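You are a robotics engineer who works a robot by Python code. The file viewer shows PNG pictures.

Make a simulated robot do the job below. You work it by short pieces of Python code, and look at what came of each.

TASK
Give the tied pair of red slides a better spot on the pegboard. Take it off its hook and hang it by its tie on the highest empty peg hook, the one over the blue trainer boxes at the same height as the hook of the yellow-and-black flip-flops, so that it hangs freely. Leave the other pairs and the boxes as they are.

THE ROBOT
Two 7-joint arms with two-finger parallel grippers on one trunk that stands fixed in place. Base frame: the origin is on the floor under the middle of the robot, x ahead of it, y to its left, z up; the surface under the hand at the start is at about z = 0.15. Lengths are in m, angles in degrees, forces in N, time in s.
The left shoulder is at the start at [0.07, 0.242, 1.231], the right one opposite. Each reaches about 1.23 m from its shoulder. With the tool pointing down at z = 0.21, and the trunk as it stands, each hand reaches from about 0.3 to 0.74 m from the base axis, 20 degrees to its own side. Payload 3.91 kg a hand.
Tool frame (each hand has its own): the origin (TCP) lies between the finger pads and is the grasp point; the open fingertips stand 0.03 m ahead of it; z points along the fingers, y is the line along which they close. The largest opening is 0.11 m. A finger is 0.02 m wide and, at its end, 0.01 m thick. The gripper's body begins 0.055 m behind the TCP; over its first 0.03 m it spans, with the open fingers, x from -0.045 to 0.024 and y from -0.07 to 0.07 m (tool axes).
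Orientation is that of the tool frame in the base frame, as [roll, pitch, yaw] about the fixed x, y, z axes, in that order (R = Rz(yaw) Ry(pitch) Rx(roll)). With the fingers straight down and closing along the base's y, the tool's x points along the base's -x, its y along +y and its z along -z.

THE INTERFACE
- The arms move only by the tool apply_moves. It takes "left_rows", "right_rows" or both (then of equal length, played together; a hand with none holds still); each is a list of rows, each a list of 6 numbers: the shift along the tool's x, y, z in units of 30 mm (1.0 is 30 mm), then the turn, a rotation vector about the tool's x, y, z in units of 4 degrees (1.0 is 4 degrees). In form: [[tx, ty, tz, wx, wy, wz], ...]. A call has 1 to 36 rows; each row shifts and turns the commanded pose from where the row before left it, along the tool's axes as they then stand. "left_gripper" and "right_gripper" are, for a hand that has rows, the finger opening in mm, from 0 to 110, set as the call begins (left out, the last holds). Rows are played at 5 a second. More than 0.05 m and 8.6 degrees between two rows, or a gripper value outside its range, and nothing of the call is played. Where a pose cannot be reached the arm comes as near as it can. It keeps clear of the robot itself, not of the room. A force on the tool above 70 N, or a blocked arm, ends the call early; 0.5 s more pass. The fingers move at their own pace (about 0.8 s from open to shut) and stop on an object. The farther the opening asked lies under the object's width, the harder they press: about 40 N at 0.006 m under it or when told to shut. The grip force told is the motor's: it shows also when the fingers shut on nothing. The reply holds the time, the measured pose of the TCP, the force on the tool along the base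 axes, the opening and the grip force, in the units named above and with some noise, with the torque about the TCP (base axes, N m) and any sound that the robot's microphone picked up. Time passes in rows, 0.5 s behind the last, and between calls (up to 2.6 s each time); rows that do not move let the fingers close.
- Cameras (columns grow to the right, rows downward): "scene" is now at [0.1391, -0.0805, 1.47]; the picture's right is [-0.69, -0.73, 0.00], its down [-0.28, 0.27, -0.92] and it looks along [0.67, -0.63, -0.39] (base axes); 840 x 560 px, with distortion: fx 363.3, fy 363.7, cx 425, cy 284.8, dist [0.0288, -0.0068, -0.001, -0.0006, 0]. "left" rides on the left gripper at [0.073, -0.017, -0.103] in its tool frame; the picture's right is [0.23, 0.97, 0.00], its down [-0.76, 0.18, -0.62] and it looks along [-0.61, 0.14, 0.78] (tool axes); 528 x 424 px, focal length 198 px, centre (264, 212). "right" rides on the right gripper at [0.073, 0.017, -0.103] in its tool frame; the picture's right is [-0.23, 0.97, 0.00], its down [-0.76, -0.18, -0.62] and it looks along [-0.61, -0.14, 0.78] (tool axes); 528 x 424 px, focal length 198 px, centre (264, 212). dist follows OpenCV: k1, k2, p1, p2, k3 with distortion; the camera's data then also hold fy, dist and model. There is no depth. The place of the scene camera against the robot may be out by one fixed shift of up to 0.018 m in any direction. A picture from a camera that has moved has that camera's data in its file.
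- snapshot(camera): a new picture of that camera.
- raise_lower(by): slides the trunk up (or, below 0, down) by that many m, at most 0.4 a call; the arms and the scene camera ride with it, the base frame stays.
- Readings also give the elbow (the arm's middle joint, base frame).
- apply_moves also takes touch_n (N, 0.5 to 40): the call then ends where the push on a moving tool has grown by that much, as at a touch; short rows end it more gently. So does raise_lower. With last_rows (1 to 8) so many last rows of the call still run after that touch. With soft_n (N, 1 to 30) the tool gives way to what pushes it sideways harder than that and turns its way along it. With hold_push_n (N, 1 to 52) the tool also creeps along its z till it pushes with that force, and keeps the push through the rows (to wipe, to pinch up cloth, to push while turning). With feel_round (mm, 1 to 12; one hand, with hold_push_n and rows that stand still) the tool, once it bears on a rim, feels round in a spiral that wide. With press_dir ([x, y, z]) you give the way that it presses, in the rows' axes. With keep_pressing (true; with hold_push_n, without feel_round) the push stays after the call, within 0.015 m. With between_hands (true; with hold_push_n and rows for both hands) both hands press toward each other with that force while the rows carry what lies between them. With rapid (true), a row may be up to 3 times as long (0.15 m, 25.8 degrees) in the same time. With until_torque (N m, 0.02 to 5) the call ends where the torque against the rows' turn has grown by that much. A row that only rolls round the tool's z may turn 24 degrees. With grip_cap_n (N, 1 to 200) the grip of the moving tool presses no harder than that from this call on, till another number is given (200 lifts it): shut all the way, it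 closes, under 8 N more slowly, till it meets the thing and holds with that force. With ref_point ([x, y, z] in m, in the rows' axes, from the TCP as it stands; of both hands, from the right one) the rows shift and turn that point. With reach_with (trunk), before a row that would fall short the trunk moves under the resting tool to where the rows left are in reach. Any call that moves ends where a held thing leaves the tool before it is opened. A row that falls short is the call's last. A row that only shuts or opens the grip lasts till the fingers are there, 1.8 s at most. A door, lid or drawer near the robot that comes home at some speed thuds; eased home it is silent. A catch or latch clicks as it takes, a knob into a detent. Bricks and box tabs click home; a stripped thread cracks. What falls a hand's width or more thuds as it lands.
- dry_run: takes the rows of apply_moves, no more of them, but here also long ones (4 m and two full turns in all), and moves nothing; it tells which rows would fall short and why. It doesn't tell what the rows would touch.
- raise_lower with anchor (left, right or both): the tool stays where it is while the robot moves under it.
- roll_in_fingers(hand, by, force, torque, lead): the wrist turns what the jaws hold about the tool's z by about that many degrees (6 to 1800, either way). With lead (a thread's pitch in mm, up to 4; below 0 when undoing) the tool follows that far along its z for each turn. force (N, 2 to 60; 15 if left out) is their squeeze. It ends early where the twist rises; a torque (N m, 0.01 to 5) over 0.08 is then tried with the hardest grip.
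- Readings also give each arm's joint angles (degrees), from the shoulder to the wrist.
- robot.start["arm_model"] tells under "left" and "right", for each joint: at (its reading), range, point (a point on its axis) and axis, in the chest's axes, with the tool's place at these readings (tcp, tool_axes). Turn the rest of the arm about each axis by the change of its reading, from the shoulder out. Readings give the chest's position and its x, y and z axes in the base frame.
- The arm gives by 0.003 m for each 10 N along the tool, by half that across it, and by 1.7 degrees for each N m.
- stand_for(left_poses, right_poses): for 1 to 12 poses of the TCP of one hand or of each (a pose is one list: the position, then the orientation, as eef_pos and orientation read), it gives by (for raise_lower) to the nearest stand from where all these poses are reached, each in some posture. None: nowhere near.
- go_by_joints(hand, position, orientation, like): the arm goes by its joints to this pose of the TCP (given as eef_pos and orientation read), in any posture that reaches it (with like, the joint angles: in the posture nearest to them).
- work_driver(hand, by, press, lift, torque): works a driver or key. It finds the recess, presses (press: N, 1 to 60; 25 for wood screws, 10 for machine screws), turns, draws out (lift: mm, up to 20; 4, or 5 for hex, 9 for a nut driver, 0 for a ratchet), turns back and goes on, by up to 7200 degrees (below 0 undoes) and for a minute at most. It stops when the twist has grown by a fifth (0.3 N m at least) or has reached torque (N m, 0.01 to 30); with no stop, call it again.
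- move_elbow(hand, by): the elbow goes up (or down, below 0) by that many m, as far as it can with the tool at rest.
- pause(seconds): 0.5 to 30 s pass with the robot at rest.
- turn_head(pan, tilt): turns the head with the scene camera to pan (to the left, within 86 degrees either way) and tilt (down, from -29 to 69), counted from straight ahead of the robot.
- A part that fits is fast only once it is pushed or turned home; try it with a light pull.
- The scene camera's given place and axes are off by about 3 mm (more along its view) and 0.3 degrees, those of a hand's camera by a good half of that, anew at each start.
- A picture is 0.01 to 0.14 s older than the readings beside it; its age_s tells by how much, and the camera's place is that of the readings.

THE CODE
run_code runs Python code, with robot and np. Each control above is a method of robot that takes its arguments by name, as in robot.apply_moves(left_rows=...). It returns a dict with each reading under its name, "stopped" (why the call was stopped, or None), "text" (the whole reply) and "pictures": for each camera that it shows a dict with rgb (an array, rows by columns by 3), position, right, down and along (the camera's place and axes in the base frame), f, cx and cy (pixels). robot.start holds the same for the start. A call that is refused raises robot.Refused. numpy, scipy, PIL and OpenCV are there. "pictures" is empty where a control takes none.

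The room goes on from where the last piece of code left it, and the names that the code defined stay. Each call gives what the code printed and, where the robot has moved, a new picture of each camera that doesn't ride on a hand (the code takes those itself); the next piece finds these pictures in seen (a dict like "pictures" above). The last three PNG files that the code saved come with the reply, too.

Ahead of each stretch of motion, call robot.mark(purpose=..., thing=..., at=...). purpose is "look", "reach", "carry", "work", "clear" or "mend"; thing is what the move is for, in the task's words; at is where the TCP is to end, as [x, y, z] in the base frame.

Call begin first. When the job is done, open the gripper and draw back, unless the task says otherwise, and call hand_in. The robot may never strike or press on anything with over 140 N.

Request:
begin()

```text
The code runs in /workdir/runs/start0.
t: 0.0
left_eef_pos: [0.6411, -0.0263, 1.5339]
left_orientation: [180.0, 0.0, 180.0]
left_contact_force: [-0.9, 0.5, 0.4]
left_wrist_torque: [0.01, 0.03, -0.02]
left_grip_width: 0.1102
left_finger_force: 0.0
left_joint angles: [119.9, 21.6, -73.6, 89.1, -59.9, 115.1, -101.4]
left_elbow: [0.5112, 0.4114, 1.4966]
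right_eef_pos: [0.4442, -0.591, 1.4959]
right_orientation: [179.9, -0.1, -179.9]
right_contact_force: [0.3, 0.0, 0.0]
right_wrist_torque: [0.0, -0.02, 0.01]
right_grip_width: 0.1102
right_finger_force: 0.0
right_joint angles: [23.8, 118.5, 8.6, 106.7, 127.4, -111.5, 20.1]
right_elbow: [-0.003, -0.7174, 1.4843]
trunk travel left (down, up): [-0.676, 0.264]
chest position: [0.0075, -0.0048, 1.2296]
chest axes: [[1.0, 0.0002, -0.0066], [-0.0002, 1.0, 0.0036], [0.0066, -0.0036, 1.0]]
head pan, tilt: [-43.4, 22.4]
at 0 s; pictures: scene
```

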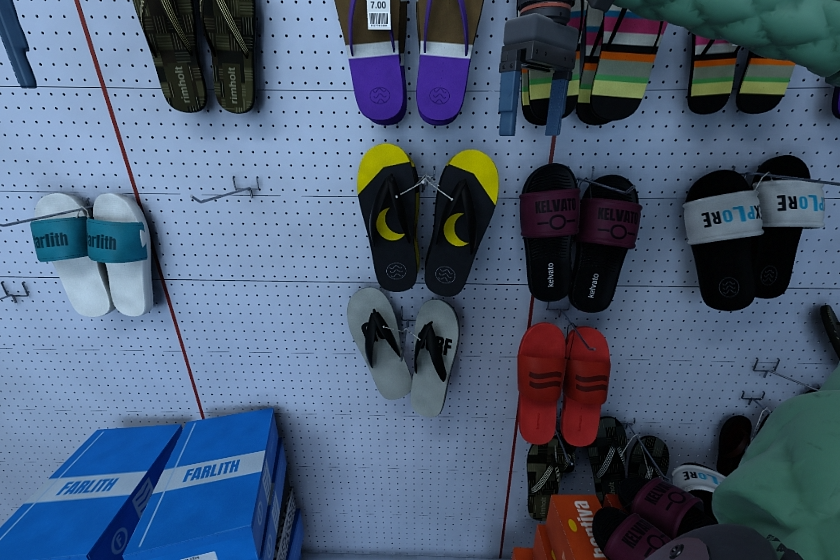

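```python
import numpy as np, json
from PIL import Image
s=robot.start
print(s.keys())
for k,v in s.items():
    if k not in ('pictures',): print(k, v)
P=s['pictures']
for c,p in P.items():
    print(c,{k:v for k,v in p.items() if k!='rgb'})
r=robot.snapshot(camera='left'); print(r.keys()); 
L0=r['pictures']['left']; Image.fromarray(L0['rgb']).save('l0.png')
print({k:v for k,v in L0.items() if k!='rgb'})
r=robot.snapshot(camera='right'); R0=r['pictures']['right']; Image.fromarray(R0['rgb']).save('r0.png')
print({k:v for k,v in R0.items() if k!='rgb'})
S0=P['scene']
Image.fromarray(S0['rgb']).resize((1680,1120),Image.LANCZOS).save('s0.png')
```

```text
dict_keys(['stopped', 'text', 't', 'left_eef_pos', 'left_orientation', 'left_contact_force', 'left_wrist_torque', 'left_grip_width', 'left_finger_force', 'left_joint angles', 'left_elbow', 'right_eef_pos', 'right_orientation', 'right_contact_force', 'right_wrist_torque', 'right_grip_width', 'right_finger_force', 'right_joint angles', 'right_elbow', 'trunk travel left (down, up)', 'chest position', 'chest axes', 'head pan, tilt', 'pictures', 'arm_model'])
stopped None
text t: 0.0
left_eef_pos: [0.6411, -0.0263, 1.5339]
left_orientation: [180.0, 0.0, 180.0]
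left_contact_force: [-0.9, 0.5, 0.4]
left_wrist_torque: [0.01, 0.03, -0.02]
left_grip_width: 0.1102
left_finger_force: 0.0
left_joint angles: [119.9, 21.6, -73.6, 89.1, -59.9, 115.1, -101.4]
left_elbow: [0.5112, 0.4114, 1.4966]
right_eef_pos: [0.4442, -0.591, 1.4959]
right_orientation: [179.9, -0.1, -179.9]
right_contact_force: [0.3, 0.0, 0.0]
right_wrist_torque: [0.0, -0.02, 0.01]
right_grip_width: 0.1102
right_finger_force: 0.0
right_joint angles: [23.8, 118.5, 8.6, 106.7, 127.4, -111.5, 20.1]
right_elbow: [-0.003, -0.7174, 1.4843]
trunk travel left (down, up): [-0.676, 0.264]
chest position: [0.0075, -0.0048, 1.2296]
chest axes: [[1.0, 0.0002, -0.0066], [-0.0002, 1.0, 0.0036], [0.0066, -0.0036, 1.0]]
head pan, tilt: [-43.4, 22.4]
t 0.0
left_eef_pos [0.6411, -0.0263, 1.5339]
left_orientation [180.0, 0.0, 180.0]
left_contact_force [-0.9, 0.5, 0.4]
left_wrist_torque [0.01, 0.03, -0.02]
left_grip_width 0.1102
left_finger_force 0.0
left_joint angles [119.9, 21.6, -73.6, 89.1, -59.9, 115.1, -101.4]
left_elbow [0.5112, 0.4114, 1.4966]
right_eef_pos [0.4442, -0.591, 1.4959]
right_orientation [179.9, -0.1, -179.9]
right_contact_force [0.3, 0.0, 0.0]
right_wrist_torque [0.0, -0.02, 0.01]
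right_grip_width 0.1102
right_finger_force 0.0
right_joint angles [23.8, 118.5, 8.6, 106.7, 127.4, -111.5, 20.1]
right_elbow [-0.003, -0.7174, 1.4843]
trunk travel left (down, up) [-0.676, 0.264]
chest position [0.0075, -0.0048, 1.2296]
chest axes [[1.0, 0.0002, -0.0066], [-0.0002, 1.0, 0.0036], [0.0066, -0.0036, 1.0]]
head pan, tilt [-43.4, 22.4]
arm_model {'left': {'at': [119.93, 21.6, -73.61, 89.15, -59.91, 115.12, -101.42], 'range': [[-66.0, 170.0], [-23.0, 147.0], [-147.0, 147.0], [2.0, 144.0], [-164.0, 164.0], [-115.0, 115.0], [-172.0, 172.0]], 'point': [[0.0619, 0.1603, 0.0006], [0.0619, 0.247, 0.0002], [0.1921, 0.3069, 0.0762], [0.502, 0.4139, 0.2691], [0.5596, 0.2867, 0.3552], [0.6187, -0.0136, 0.5019], [0.6194, -0.014, 0.4469]], 'axis': [[0.0, -1.0, 0.0036], [-0.5047, 0.0031, 0.8633], [-0.8027, -0.3698, -0.4679], [0.5738, -0.2653, -0.7748], [-0.1743, 0.8849, -0.432], [0.9801, 0.1983, 0.0108], [-0.0123, 0.0061, 0.9999]], 'slides': [False, False, False, False, False, False, False], 'tcp': [0.6211, -0.0148, 0.3119], 'tool_axes': [[-0.9999, -0.0003, -0.0123], [-0.0002, 1.0, -0.0061], [0.0123, -0.0061, -0.9999]]}, 'right': {'at': [23.81, 118.48, 8.56, 106.73, 127.38, -111.54, 20.07], 'range': [[-66.0, 170.0], [-23.0, 147.0], [-147.0, 147.0], [2.0, 144.0], [-164.0, 164.0], [-115.0, 115.0], [-172.0, 172.0]], 'point': [[0.0619, -0.1514, 0.0017], [0.0619, -0.238, 0.002], [0.0302, -0.3804, 0.0731], [-0.0123, -0.7098, 0.2584], [0.1286, -0.6888, 0.3397], [0.4236, -0.5794, 0.4673], [0.4242, -0.5797, 0.4123]], 'axis': [[0.0, -1.0, 0.0036], [-0.9122, -0.0015, -0.4097], [-0.1954, -0.8774, 0.4382], [-0.4918, 0.4742, 0.7302], [0.8688, 0.3223, 0.3759], [0.3439, -0.9389, 0.0101], [0.0123, -0.0062, -0.9999]], 'slides': [False, False, False, False, False, False, False], 'tcp': [0.4259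, -0.5805, 0.2773], 'tool_axes': [[-0.9999, -0.0009, -0.0122], [-0.0008, 1.0, -0.0062], [0.0123, -0.0062, -0.9999]]}}
scene {'position': array([ 0.1391, -0.0805,  1.47  ]), 'right': array([-0.6871, -0.7266,  0.0019]), 'down': array([-0.2835,  0.2657, -0.9215]), 'along': array([ 0.669 , -0.6336, -0.3885]), 'f': 363.3, 'cx': 425.0, 'cy': 284.8, 'fy': 363.7, 'dist': array([ 0.0288, -0.0068, -0.001 , -0.0006,  0.    ]), 'model': 'radial', 'age_s': 0.016}
right {'position': array([ 0.374 , -0.5736,  1.6   ]), 'right': array([0.2263, 0.9741, 0.0012]), 'down': array([ 0.7626, -0.1779,  0.622 ]), 'along': array([ 0.606 , -0.1397, -0.783 ]), 'f': 198.4, 'cx': 264.0, 'cy': 212.0, 'age_s': 0.042}
left {'position': array([ 0.57  , -0.0421,  1.6353]), 'right': array([-0.2266,  0.9739,  0.0013]), 'down': array([0.7613, 0.1762, 0.6239]), 'along': array([ 0.6075,  0.1425, -0.7814]), 'f': 198.4, 'cx': 264.0, 'cy': 212.0, 'age_s': 0.028}
dict_keys(['stopped', 'text', 'taken', 'pictures'])
{'position': array([ 0.57  , -0.0421,  1.6353]), 'right': array([-0.2266,  0.9739,  0.0013]), 'down': array([0.7613, 0.1762, 0.6239]), 'along': array([ 0.6075,  0.1425, -0.7814]), 'f': 198.4, 'cx': 264.0, 'cy': 212.0, 'age_s': 0.028}
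{'position': array([ 0.374 , -0.5736,  1.6   ]), 'right': array([0.2263, 0.9741, 0.0012]), 'down': array([ 0.7626, -0.1779,  0.622 ]), 'along': array([ 0.606 , -0.1397, -0.783 ]), 'f': 198.4, 'cx': 264.0, 'cy': 212.0, 'age_s': 0.042}
at 0 s; pictures: l0.png, r0.png, s0.png
```

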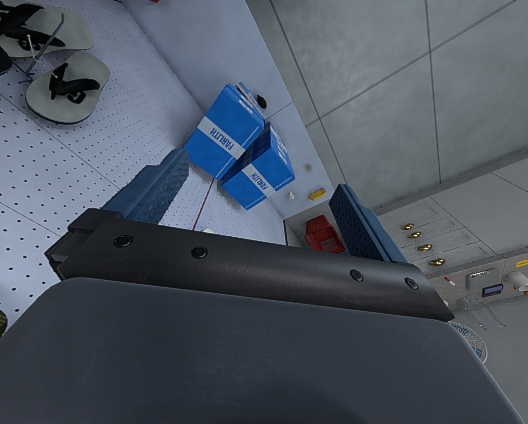

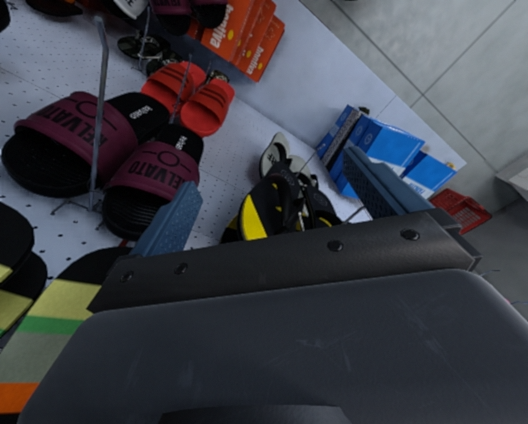

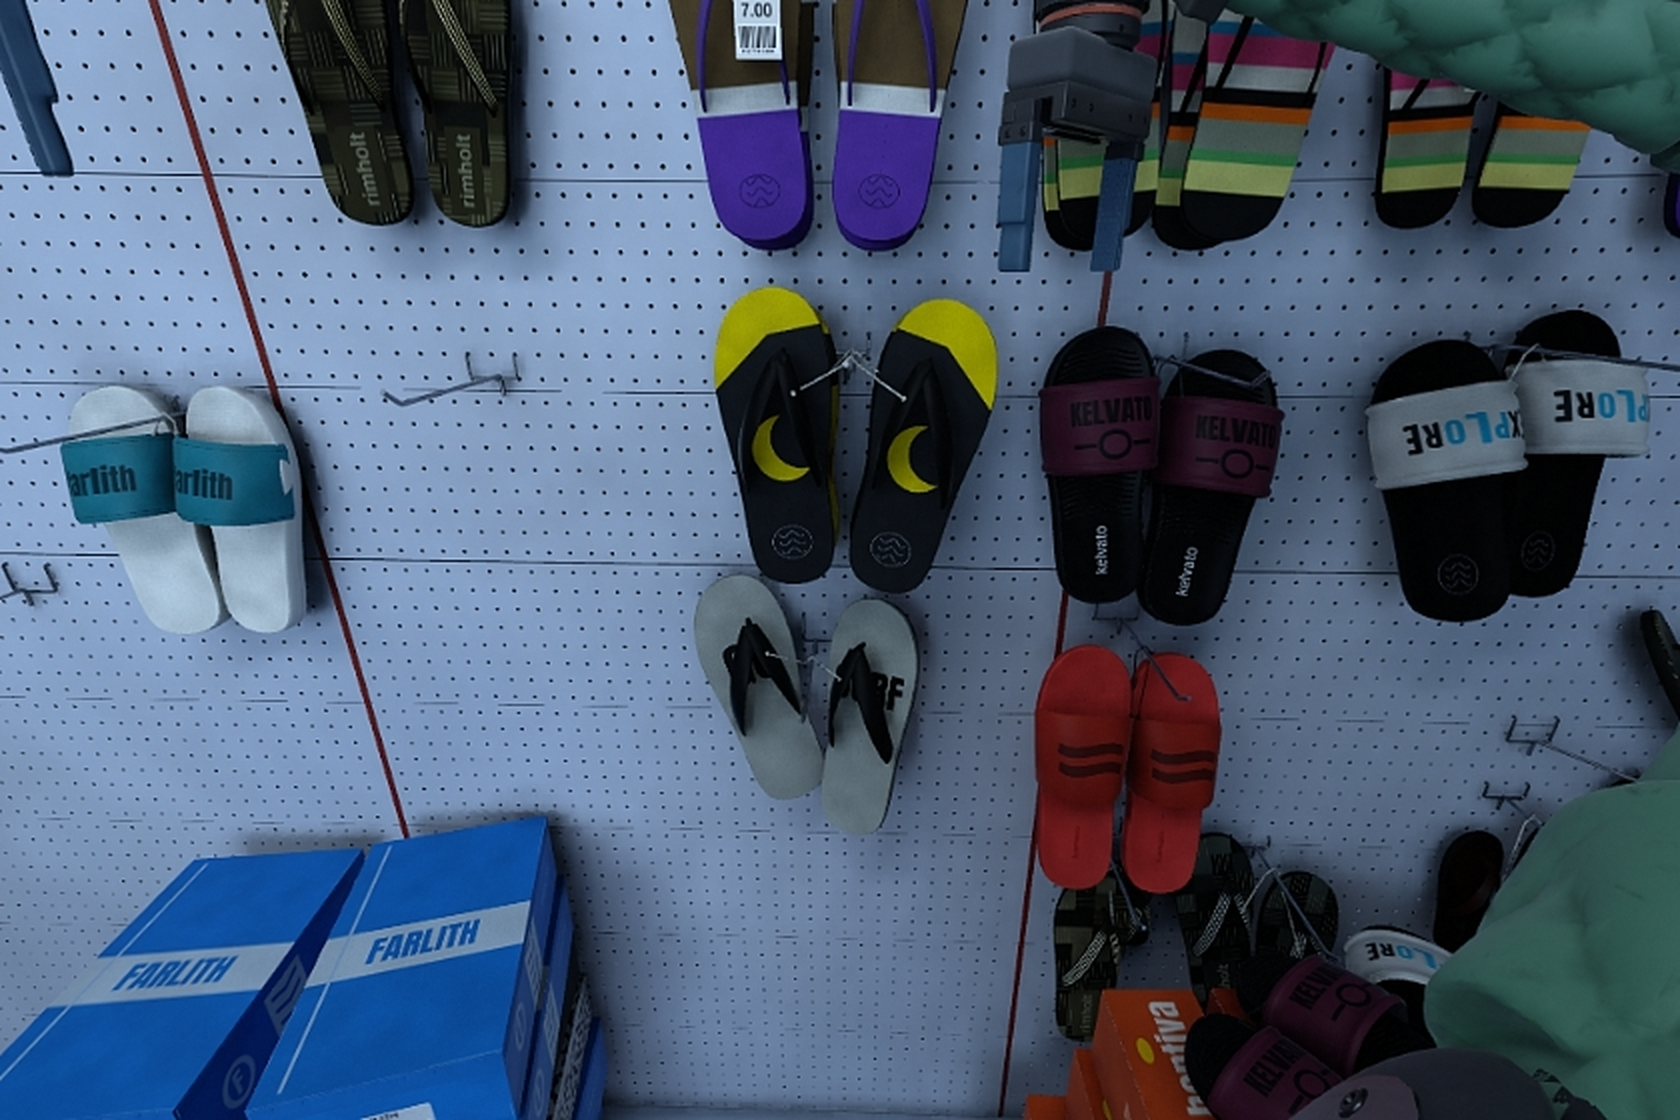

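```python
import cv2
from scipy.spatial.transform import Rotation as Rot
def crop(p,x0,y0,x1,y1,k,name,gamma=1.0,grid=None):
    im=p['rgb'] if isinstance(p,dict) else p
    a=im[y0:y1,x0:x1].astype(np.float32)/255
    a=np.clip(a,0,1)**gamma
    a=cv2.resize(a,None,fx=k,fy=k,interpolation=cv2.INTER_CUBIC)
    a=(np.clip(a,0,1)*255).astype(np.uint8).copy()
    if grid:
        for x in range((x0//grid+1)*grid,x1,grid):
            X=int((x-x0+0.5)*k); cv2.line(a,(X,0),(X,10),(255,255,0),1); cv2.putText(a,str(x),(X-12,22),0,0.4,(255,255,0),1)
        for y in range((y0//grid+1)*grid,y1,grid):
            Y=int((y-y0+0.5)*k); cv2.line(a,(0,Y),(10,Y),(255,255,0),1); cv2.putText(a,str(y),(12,Y+4),0,0.4,(255,255,0),1)
    Image.fromarray(a).save(name)
def stack(cam,n=8):
    ps=[robot.snapshot(camera=cam)['pictures'][cam] for i in range(n)]
    p=dict(ps[-1]); p['rgb']=np.mean([q['rgb'].astype(np.float32) for q in ps],0)
    return p
S0=stack('scene'); R0=stack('right'); L0=stack('left')
crop(S0,500,290,640,460,7,'a.png',0.6,10)
crop(R0,120,30,260,160,7,'b.png',0.7,10)
crop(S0,170,150,290,230,8,'c.png',0.8,10)
```

```text
at 0 s; pictures: a.png, b.png, c.png
```

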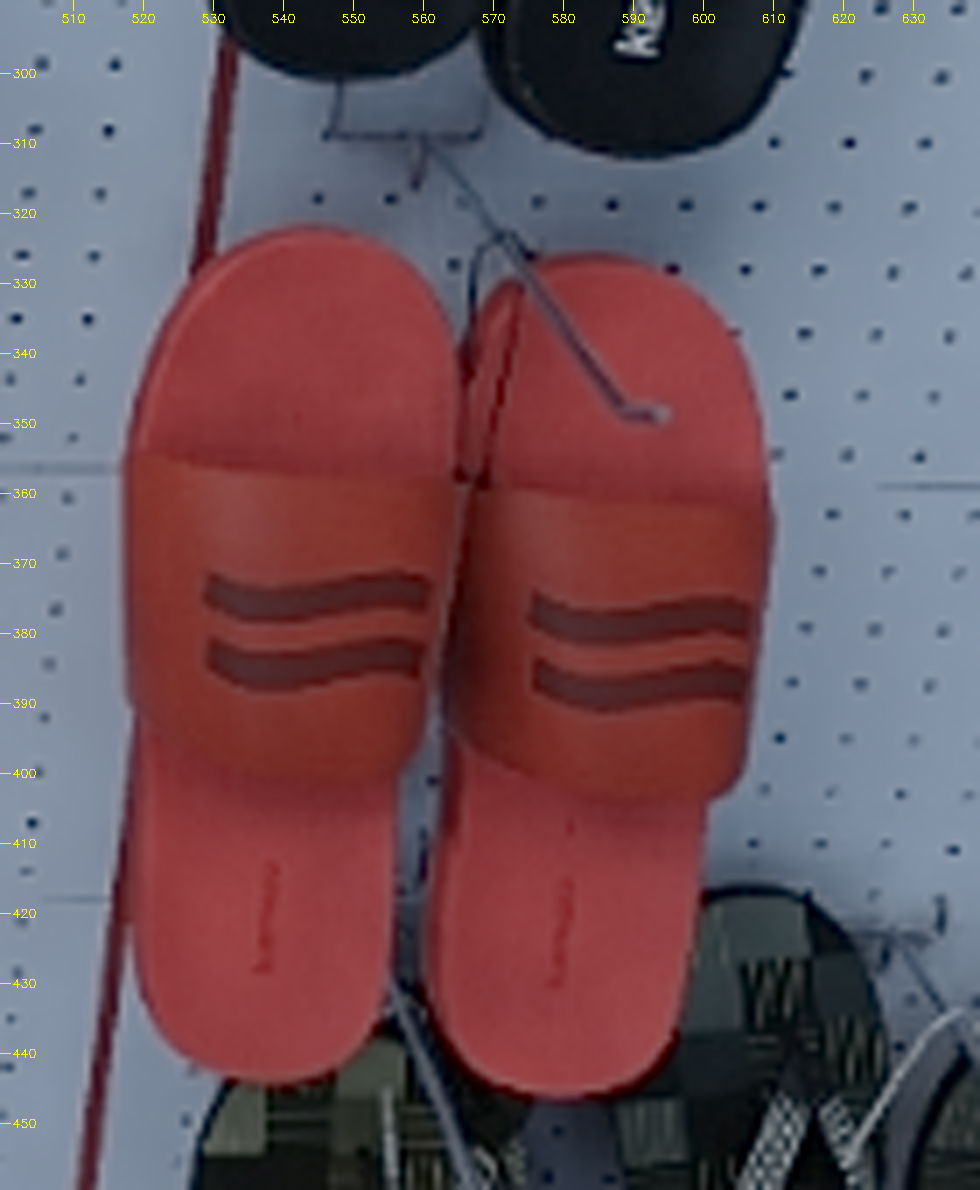

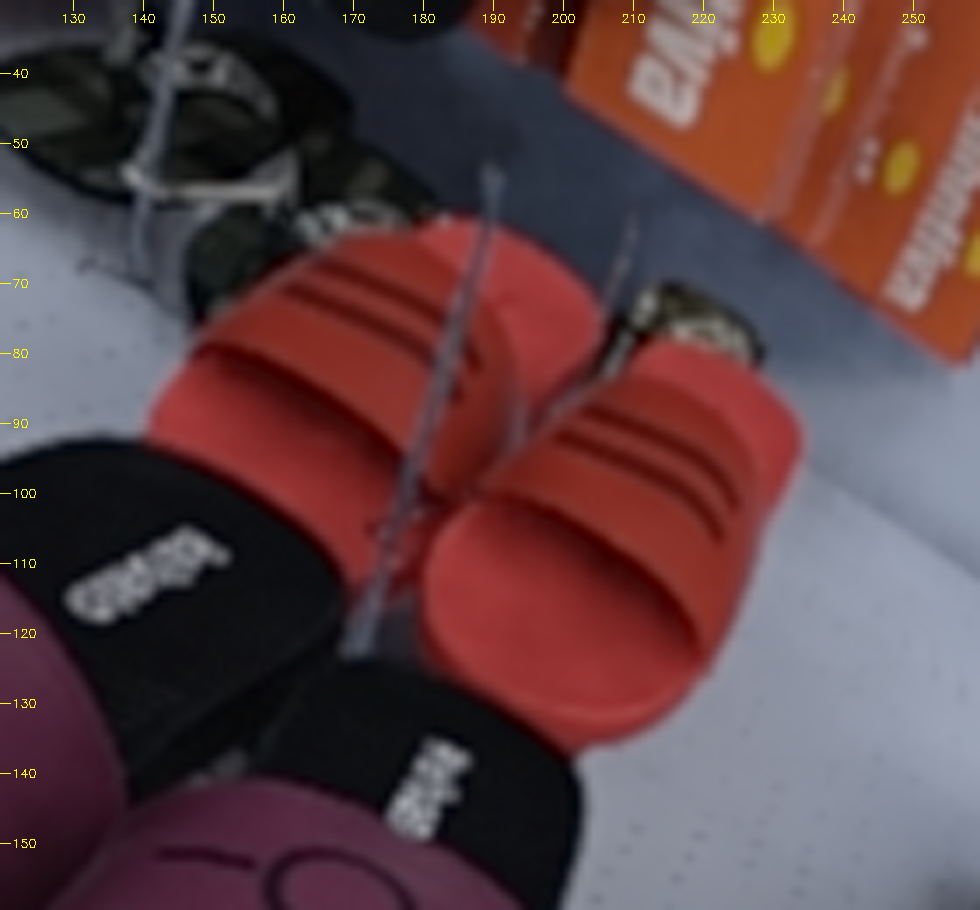

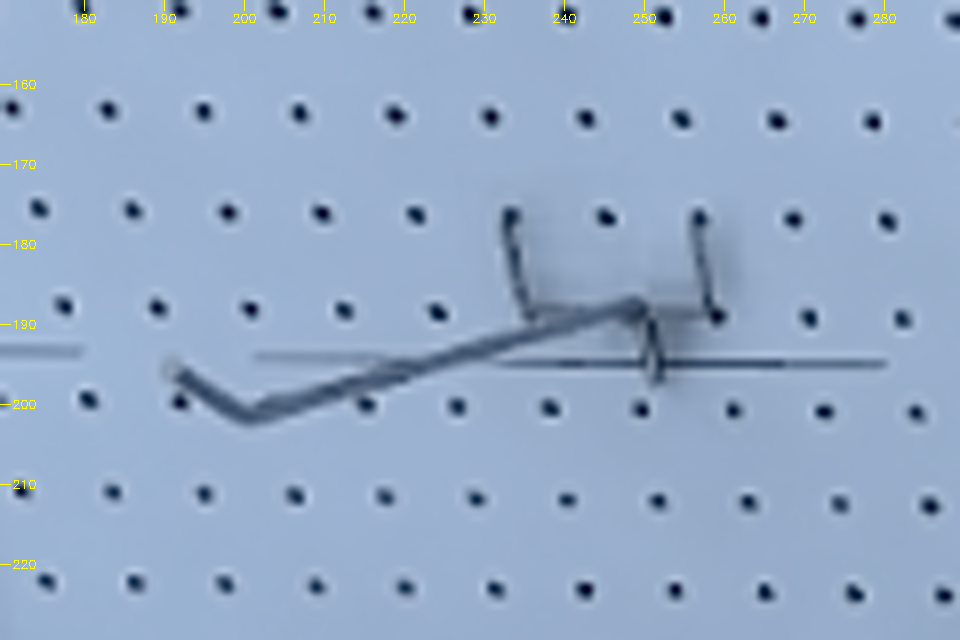

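```python
def K(p): return np.array([[p['f'],0,p['cx']],[0,p.get('fy',p['f']),p['cy']],[0,0,1.]])
def Rc(p):
    M=np.stack([p['right'],p['down'],p['along']],1); U,_,V=np.linalg.svd(M); return U@V
def ray(p,uv):
    uv=np.array(uv,float).reshape(-1,1,2)
    n=cv2.undistortPoints(uv,K(p),np.array(p.get('dist',np.zeros(5)),float)).reshape(-1,2)
    d=np.c_[n,np.ones(len(n))]@Rc(p).T
    d/=np.linalg.norm(d,axis=1,keepdims=True)
    return d if len(d)>1 else d[0]
def proj(p,X):
    X=np.array(X,float).reshape(-1,3)
    c=(X-p['position'])@Rc(p)
    uv,_=cv2.projectPoints(c,np.zeros(3),np.zeros(3),K(p),np.array(p.get('dist',np.zeros(5)),float))
    uv=uv.reshape(-1,2)
    return uv if len(uv)>1 else uv[0]
def tri(obs):
    A=np.zeros((3,3));b=np.zeros(3)
    for p,uv in obs:
        d=ray(p,uv);M=np.eye(3)-np.outer(d,d);A+=M;b+=M@p['position']
    X=np.linalg.solve(A,b)
    return X,[np.round(proj(p,X)-uv,1) for p,uv in obs]
np.set_printoptions(precision=4,suppress=True)
print('src tip',tri([(S0,(594,348.7)),(R0,(190,54.5))]))
print('loop top',tri([(S0,(572,323)),(R0,(175.5,104.5))]))
print('loop bottom',tri([(S0,(567,358.5)),(R0,(183,102))]))
def holes(p,thr=12):
    g=p['rgb'].mean(2).astype(np.float32)
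    bg=cv2.medianBlur(g.astype(np.uint8),9).astype(np.float32)
    d=bg-g
    m=((d>thr)&(bg>80)).astype(np.uint8)
    n,lab,st,ce=cv2.connectedComponentsWithStats(m)
    out=[]
    for i in range(1,n):
        x,y,w,h,a=st[i]
        if 2<=a<=25 and w<=6 and h<=6:
            sl=(slice(max(y-1,0),y+h+1),slice(max(x-1,0),x+w+1))
            W=np.clip(d[sl],0,None);Y,X=np.mgrid[sl[0].start:sl[0].start+W.shape[0],sl[1].start:sl[1].start+W.shape[1]]
            out.append(((W*X).sum()/W.sum(),(W*Y).sum()/W.sum()))
    return np.array(out)
H=holes(S0);print(len(H))
from scipy.optimize import least_squares
D=ray(S0,H)
def onplane(par,D,C):
    yaw,tilt,roll,dist=par[:4]
    R=Rot.from_euler('ZYX',[yaw,tilt,roll],degrees=True).as_matrix()
    n=R[:,0]
    X=D*(dist/(D@n))[:,None]
    return np.c_[X@R[:,1],X@R[:,2]]
sel=(H[:,0]>170)&(H[:,0]<340)&(H[:,1]>120)&(H[:,1]<260)
par=np.array([-45,0,0,0.8,0,0.])
q=onplane(par,D[sel],S0['position'])
from scipy.spatial import cKDTree
dd,ii=cKDTree(q).query(q,3);print(np.median(dd[:,1:]))
par[3]*=0.0254/np.median(dd[:,1:])
c0=np.array([269,177]); i0=np.argmin(np.linalg.norm(H-c0,axis=1))
par[4:6]=onplane(par,D[i0:i0+1],0)[0]
for rad in [25,40,60,90,130,180,250,350,500,700]:
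    sel=np.linalg.norm(H-c0,axis=1)<rad
    q=(onplane(par,D[sel],0)-par[4:6])/0.0254
    idx=np.round(q);ok=np.linalg.norm(q-idx,axis=1)<0.25
    f=lambda x:((onplane(x,D[sel][ok],0)-x[4:6])/0.0254-idx[ok]).ravel()
    res=least_squares(f,par,loss='soft_l1',f_scale=0.05);par=res.x
    print(rad,sel.sum(),ok.sum(),par,np.std(res.fun))
```

```text
src tip (array([ 0.3435, -0.7158,  1.0936]), [array([1.8, 0.1]), array([1.2, 1.5])])
loop top (array([ 0.4199, -0.7891,  1.0896]), [array([2.3, 0.2]), array([1.7, 1.7])])
loop bottom (array([ 0.4267, -0.8109,  0.9855]), [array([1.7, 0.2]), array([1.1, 1.1])])
2395
0.025060876449096964
25 11 11 [-45.1535   0.1818   0.0845   0.8065   0.3609  -0.0917] 0.002963739676773785
40 32 32 [-45.0989   0.2952   0.071    0.8074   0.3603  -0.0901] 0.00356361809444524
60 75 75 [-44.9363   0.245    0.0745   0.809    0.3583  -0.0909] 0.00389914725377952
90 165 165 [-44.9613   0.2182   0.092    0.8087   0.3586  -0.0914] 0.00471771625174398
130 322 316 [-44.98     0.2081   0.0945   0.8086   0.3588  -0.0916] 0.005655683551560149
180 523 503 [-44.99     0.1959   0.0998   0.8084   0.3589  -0.0918] 0.014887385528044281
250 967 908 [-45.0167   0.1834   0.1045   0.8082   0.3593  -0.092 ] 0.017847405898306058
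350 1686 1595 [-45.0252   0.1903   0.101    0.8081   0.3594  -0.0918] 0.017383059824068424
500 2239 2119 [-45.0361   0.1873   0.0957   0.8079   0.3596  -0.0917] 0.01829918389947375
700 2395 2261 [-45.0401   0.1866   0.0928   0.8078   0.3596  -0.0917] 0.018235267487144134
at 0 s; pictures: none, as the robot has not moved
```

```python
parS=par.copy()
N=np.array([1,-1,0])/2**.5; U=np.array([1,1,0])/2**.5; Z=np.array([0,0,1.])
B=np.stack([N,U,Z],1)   # board coords (n into board, u left, z)
toB=lambda X:np.array(X)@B
frB=lambda X:np.array(X)@B.T
def hit(p,uv,n):
    d=toB(ray(p,uv));c=toB(p['position'])
    if d.ndim==1: return c+d*(n-c[0])/d[0]
    return c+d*((n-c[0])/d[:,0])[:,None]
print('cams',toB(S0['position']),toB(L0['position']),toB(R0['position']))
def rect(p,n,u0,u1,z0,z1,res=0.001):
    us=np.arange(u1,u0,-res);zs=np.arange(z1,z0,-res)
    UU,ZZ=np.meshgrid(us,zs)
    X=frB(np.c_[np.full(UU.size,n),UU.ravel(),ZZ.ravel()])
    uv=proj(p,X).astype(np.float32)
    uv[((X-p['position'])@p['along'])<0.01]=-10
    return cv2.remap(p['rgb'].astype(np.float32),uv[:,0].reshape(UU.shape),uv[:,1].reshape(UU.shape),cv2.INTER_CUBIC)
crop(L0,0,0,264,320,4,'a.png',1,20)
crop(R0,0,0,264,320,4,'b.png',0.8,20)
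crop(S0,480,0,600,150,7,'c.png',0.7,10)
HL=holes(L0);print(len(HL))
q=hit(L0,HL,0.963)
sel=(HL[:,0]<70)&(HL[:,1]>170)
dd,ii=cKDTree(q[sel]).query(q[sel],3);print(np.median(dd[:,1:]),q[sel])
```

```text
cams [0.1553 0.0414 1.47  ] [0.4328 0.3733 1.6353] [ 0.6701 -0.1411  1.6   ]
364
0.025405897107602847 [[0.963  0.2605 1.2714]
 [0.963  0.3117 1.1947]
 [0.963  0.286  1.2457]
 [0.963  0.312  1.2204]
 [0.963  0.2861 1.2715]
 [0.963  0.312  1.2461]
 [0.963  0.3375 1.2205]
 [0.963  0.2863 1.2971]
 [0.963  0.3119 1.2719]
 [0.963  0.3374 1.2461]
 [0.963  0.2869 1.3221]
 [0.963  0.3119 1.2971]
 [0.963  0.3373 1.2715]
 [0.963  0.3117 1.3228]
 [0.963  0.3373 1.297 ]
 [0.963  0.3629 1.2715]
 [0.963  0.3117 1.348 ]
 [0.963  0.3374 1.323 ]
 [0.963  0.3628 1.2973]
 [0.963  0.3372 1.3483]
 [0.963  0.3629 1.323 ]
 [0.963  0.3886 1.2975]
 [0.963  0.3989 1.3092]
 [0.963  0.3885 1.3232]
 [0.963  0.3369 1.3741]
 [0.963  0.3628 1.3483]
 [0.963  0.3882 1.3486]
 [0.963  0.3629 1.3744]
 [0.963  0.3884 1.3743]
 [0.963  0.3626 1.3997]
 [0.963  0.4062 1.3784]
 [0.963  0.3883 1.3998]
 [0.963  0.4139 1.3999]
 [0.963  0.4244 1.3919]
 [0.963  0.3882 1.4255]
 [0.963  0.4375 1.4   ]
 [0.963  0.4138 1.4256]
 [0.963  0.4394 1.4257]
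 [0.963  0.453  1.4266]
 [0.963  0.4139 1.4513]
 [0.963  0.4393 1.4513]
 [0.963  0.4499 1.4499]
 [0.963  0.4393 1.477 ]
 [0.963  0.4385 1.4928]]
at 0 s; pictures: a.png, b.png, c.png
```

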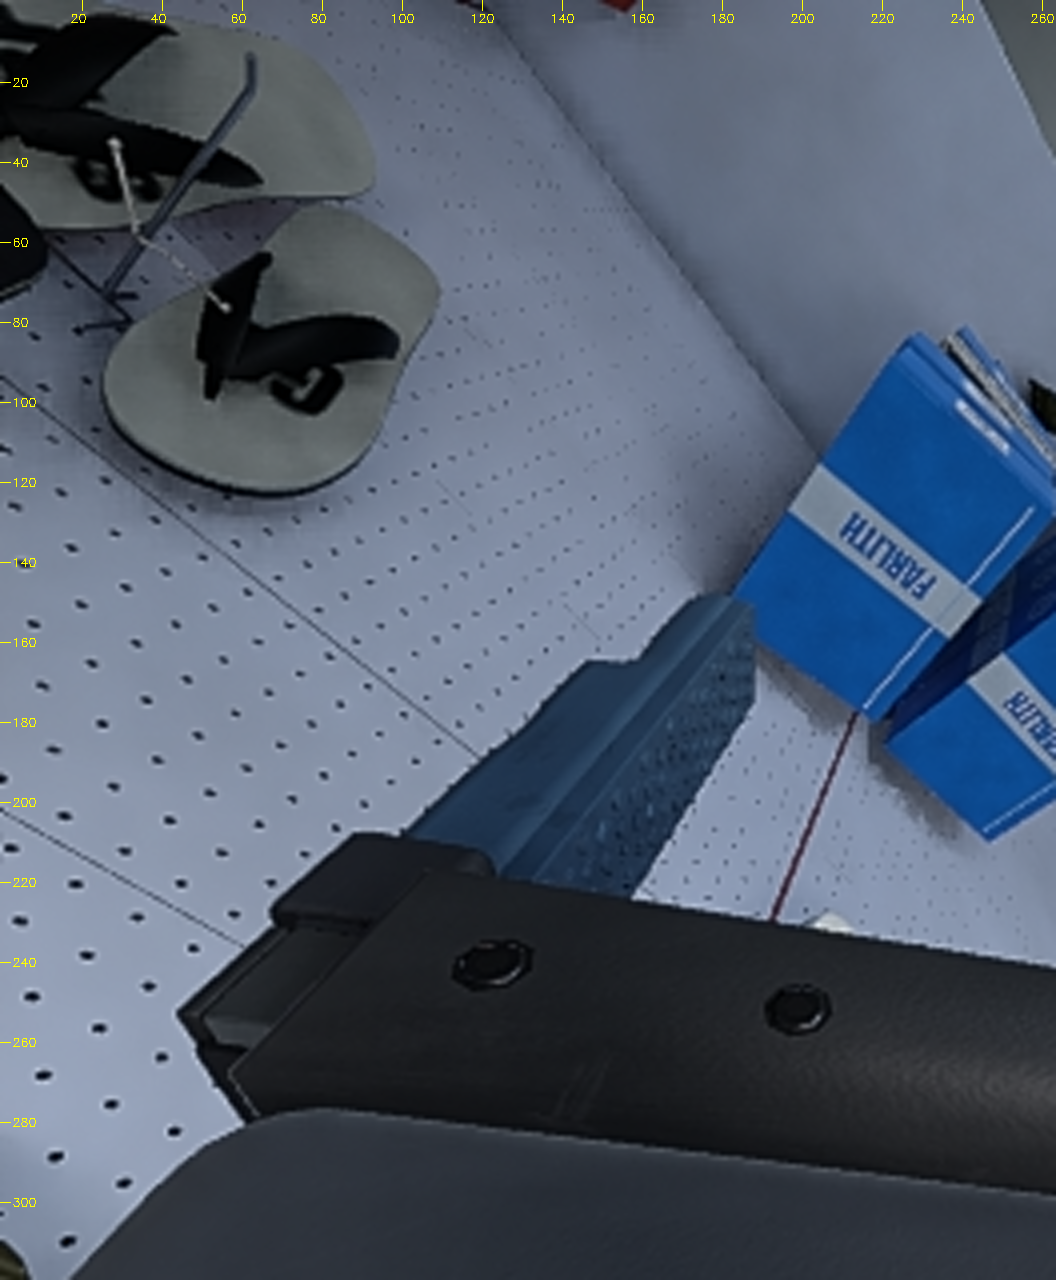

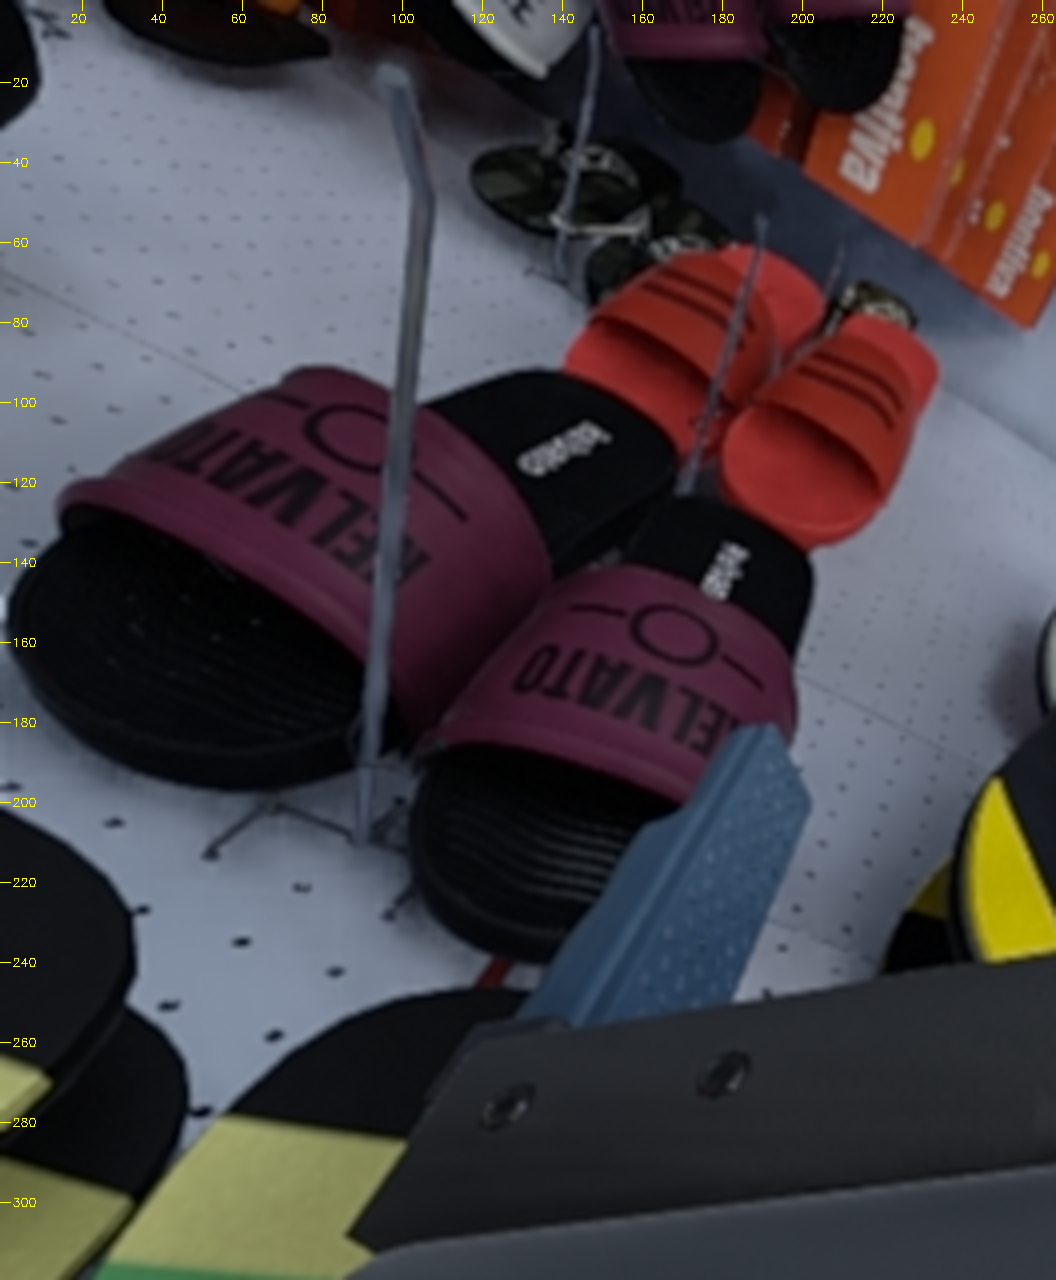

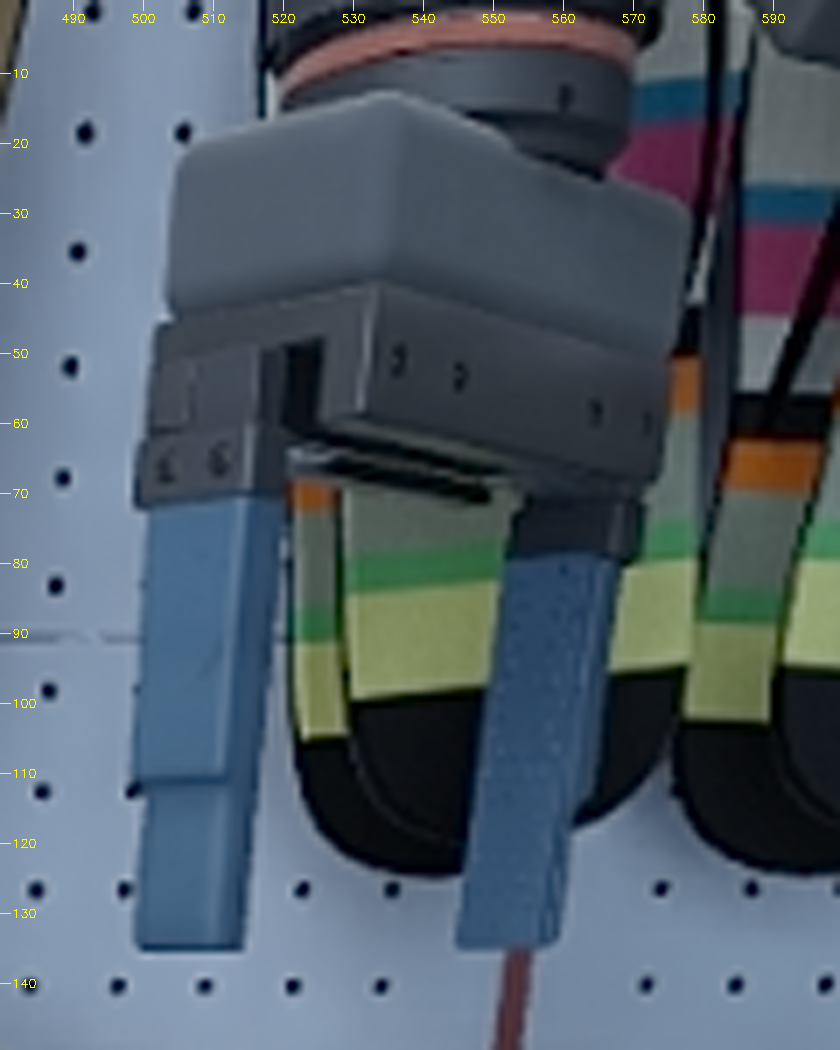

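```python
def fitgrid(p,H,seed,n0=0.96,rads=(25,40,60,90,130,180,250,350,500,700),verbose=False):
    D=ray(p,H)
    par=np.array([-45,0,0,n0-toB(p['position'])[0],0,0.])
    i0=np.argmin(np.linalg.norm(H-seed,axis=1))
    par[4:6]=onplane(par,D[i0:i0+1],0)[0]
    for rad in rads:
        sel=np.linalg.norm(H-seed,axis=1)<rad
        q=(onplane(par,D[sel],0)-par[4:6])/0.0254
        idx=np.round(q);ok=np.linalg.norm(q-idx,axis=1)<0.15
        f=lambda x:((onplane(x,D[sel][ok],0)-x[4:6])/0.0254-idx[ok]).ravel()
        res=least_squares(f,par,loss='soft_l1',f_scale=0.02);par=res.x
        if verbose: print(rad,sel.sum(),ok.sum(),par,np.std(res.fun))
    return par,ok.sum(),np.std(res.fun)
parL,_,_=fitgrid(L0,HL[HL[:,0]<130],np.array([22,238]),rads=(40,60,90,130),verbose=True)
cL=toB(L0['position']);cS=toB(S0['position'])
gL=cL+parL[3:6];gS=cS+parS[3:6]
print(gL,gS,(gL-gS)/0.0254)
print(hit(L0,(0,202),0.96),hit(L0,(60,236),0.96),hit(S0,(260,195),0.963))
print(hit(L0,(0,93.5),0.96),hit(S0,(260,280.3),0.963))
# right fingertips
Rr=Rot.from_euler('xyz',s['right_orientation'],degrees=True).as_matrix();pr=np.array(s['right_eef_pos'])
for t in [(0.01,0.065,0.03),(-0.01,0.065,0.03),(0.01,0.055,0.03),(0.01,-0.055,0.03),(-0.01,-0.055,0.03),(0.01,-0.065,0.03)]:
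    print(t,proj(S0,pr+Rr@t))
for uv in [(59.8,235),(83.2,242.5),(41.5,251),(68,258.5),(75,221.3),(28,205),(49.5,277.3)]:
    h=hit(R0,uv,0.96);print(h,(h-gL)/0.0254)
```

```text
40 19 17 [-45.3273   0.0055   0.1469   0.5262  -0.0081  -0.2591] 0.004738004641797187
60 35 31 [-45.2767   0.1856   0.123    0.528   -0.0085  -0.2579] 0.011250686452712013
90 63 56 [-45.2473   0.0487   0.1208   0.527   -0.0087  -0.259 ] 0.009198746050694824
130 119 112 [-45.1967   0.0473   0.1382   0.5269  -0.0093  -0.259 ] 0.009672312845863633
[0.9597 0.364  1.3763] [0.9631 0.4011 1.3783] [-0.1328 -1.4584 -0.0779]
[0.96   0.2976 1.3365] [0.96   0.4015 1.3374] [0.963  0.4264 1.3381]
[0.96   0.1257 1.1322] [0.963  0.4627 1.1355]
(0.01, 0.065, 0.03) [516.9626 133.7795]
(-0.01, 0.065, 0.03) [504.2648 133.7544]
(0.01, 0.055, 0.03) [521.2184 133.7365]
(0.01, -0.055, 0.03) [561.7253 133.277 ]
(-0.01, -0.055, 0.03) [549.6203 133.2958]
(0.01, -0.065, 0.03) [564.918  133.2371]
[ 0.96   -0.2663  1.4202] [  0.0123 -24.8161   1.7276]
[ 0.96   -0.2403  1.4204] [  0.0123 -23.7925   1.7336]
[ 0.96   -0.2665  1.4465] [  0.0123 -24.8228   2.7635]
[ 0.96   -0.2402  1.4464] [  0.0123 -23.7876   2.7598]
[ 0.96   -0.2665  1.3939] [  0.0123 -24.8251   0.6913]
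[ 0.96   -0.3189  1.3936] [  0.0123 -26.8854   0.6793]
[ 0.96   -0.2405  1.4725] [  0.0123 -23.8015   3.7844]
at 0 s; pictures: none, as the robot has not moved
```

```python
NB=0.950
Rfit=Rot.from_euler('ZYX',parS[:3],degrees=True).as_matrix()
Rfix=B@Rfit.T
Rcam_fix=Rc(S0).T@Rfix@Rc(S0)
dS=frB([0,-0.007,0.0])
def fixS(p):
    q=dict(p);R=Rc(p)@Rcam_fix
    q['right'],q['down'],q['along']=R[:,0],R[:,1],R[:,2];q['position']=p['position']+dS
    return q
S=fixS(S0)
for t in [(0.01,0.065,0.03),(-0.01,0.065,0.03),(0.01,0.055,0.03),(0.01,-0.055,0.03),(-0.01,-0.055,0.03),(0.01,-0.065,0.03)]:
    print(t,proj(S,pr+Rr@t))
def hitu(p,uv,u):
    d=toB(ray(p,uv));c=toB(p['position']);return c+d*(u-c[1])/d[1]
def triB(obs):
    X,e=tri(obs);return toB(X),e
a=hit(S,(233.3,176.4),NB);b=hit(S,(257,176.8),NB);print('target prongs',a,b)
ut=(a[1]+b[1])/2
for nm,uv in [('root',(249,187.8)),('bend',(200.5,201.3)),('tip',(191,195.6))]: print(nm,hitu(S,uv,ut))
a=hit(S,(547,308.8),NB-0.003);b=hit(S,(568,309),NB-0.003);print('src prongs',a,b)
us=(a[1]+b[1])/2
for nm,uv in [('root',(560,309.5)),('loop',(572,324)),('bend',(589,348.3)),('tip',(594,348.7))]: print(nm,hitu(S,uv,us))
print('src tip',triB([(S,(594,348.7)),(R0,(190,54.5))]))
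print('loop top',triB([(S,(572,323)),(R0,(175.5,104.5))]))
print('loop bottom',triB([(S,(567,358.5)),(R0,(183,102))]))
print('kelv tip',triB([(S,(634,188)),(R0,(98,18))]))
print('L toe',triB([(S,(545,323)),(R0,(197,132))]))
print('L heel',triB([(S,(538,444)),(R0,(225,82))]))
print('R heel',triB([(S,(579,446)),(R0,(195,64))]))
print('L strap top outer',triB([(S,(518.5,354.5)),(R0,(220,123))]))
print('L strap top inner',triB([(S,(564,358)),(R0,(187,102))]))
print('R strap top outer',triB([(S,(609,361.5)),(R0,(147,80))]))
print('L stripe1 left',triB([(S,(529,374)),(R0,(222.5,106))]))
print('L stripe1 right',triB([(S,(561,374.5)),(R0,(199,92))]))
print('L stripe2 left',triB([(S,(529,383.5)),(R0,(225,102))]))
print('L stripe2 right',triB([(S,(560,384)),(R0,(202.5,88.5))]))
print('R stripe1 right',triB([(S,(606.5,378)),(R0,(160,70.5))]))
print('R stripe1 left',triB([(S,(575.5,376.7)),(R0,(185,86))]))
```

```text
(0.01, 0.065, 0.03) [511.7452 135.3442]
(-0.01, 0.065, 0.03) [499.2202 135.2912]
(0.01, 0.055, 0.03) [516.0613 135.3107]
(0.01, -0.055, 0.03) [557.1402 134.9391]
(-0.01, -0.055, 0.03) [545.1721 134.9316]
(0.01, -0.065, 0.03) [560.378 134.906]
target prongs [0.95   0.4633 1.38  ] [0.95   0.4131 1.3799]
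root [0.9575 0.4382 1.3559]
bend [0.7828 0.4382 1.3569]
tip [0.7619 0.4382 1.3697]
src prongs [ 0.947  -0.2369  1.0812] [ 0.947  -0.2864  1.0816]
root [ 0.9309 -0.2617  1.0878]
loop [ 0.8518 -0.2617  1.0928]
bend [ 0.7582 -0.2617  1.0919]
tip [ 0.7396 -0.2617  1.103 ]
src tip (array([ 0.7472, -0.2652,  1.0982]), [array([-0.2, -0. ]), array([-0.1, -0.2])])
loop top (array([ 0.852 , -0.2628,  1.095 ]), [array([0.7, 0.1]), array([0.5, 0.5])])
loop bottom (array([ 0.8719, -0.2733,  0.9922]), [array([0.2, 0. ]), array([0.1, 0.1])])
kelv tip (array([ 0.7173, -0.2575,  1.3939]), [array([-0.2,  0. ]), array([-0.3, -0.3])])
L toe (array([ 0.8899, -0.2103,  1.075 ]), [array([-3.2, -0.6]), array([-2.1, -2.2])])
L heel (array([ 0.801 , -0.2122,  0.805 ]), [array([0.5, 0.1]), array([0.2, 0.3])])
R heel (array([ 0.8107, -0.3144,  0.7922]), [array([2. , 0.3]), array([1.1, 1.2])])
L strap top outer (array([ 0.8654, -0.1631,  1.0038]), [array([1.3, 0.3]), array([0.8, 0.8])])
L strap top inner (array([ 0.8641, -0.2629,  0.9986]), [array([0.1, 0. ]), array([0.1, 0.1])])
R strap top outer (array([ 0.8738, -0.3696,  0.9854]), [array([0.2, 0. ]), array([0.1, 0.1])])
L stripe1 left (array([ 0.8276, -0.1786,  0.9791]), [array([0.4, 0.1]), array([0.2, 0.3])])
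L stripe1 right (array([ 0.8299, -0.2478,  0.9784]), [array([-0.1, -0. ]), array([-0.1, -0.1])])
L stripe2 left (array([ 0.8191, -0.1783,  0.9603]), [array([0.2, 0.1]), array([0.1, 0.2])])
L stripe2 right (array([ 0.8218, -0.2458,  0.9592]), [array([-0.1, -0. ]), array([-0.1, -0.1])])
R stripe1 right (array([ 0.8413, -0.3538,  0.9637]), [array([-0., -0.]), array([-0., -0.])])
R stripe1 left (array([ 0.8401, -0.286 ,  0.9658]), [array([0.4, 0.1]), array([0.3, 0.3])])
at 0 s; pictures: none, as the robot has not moved
```

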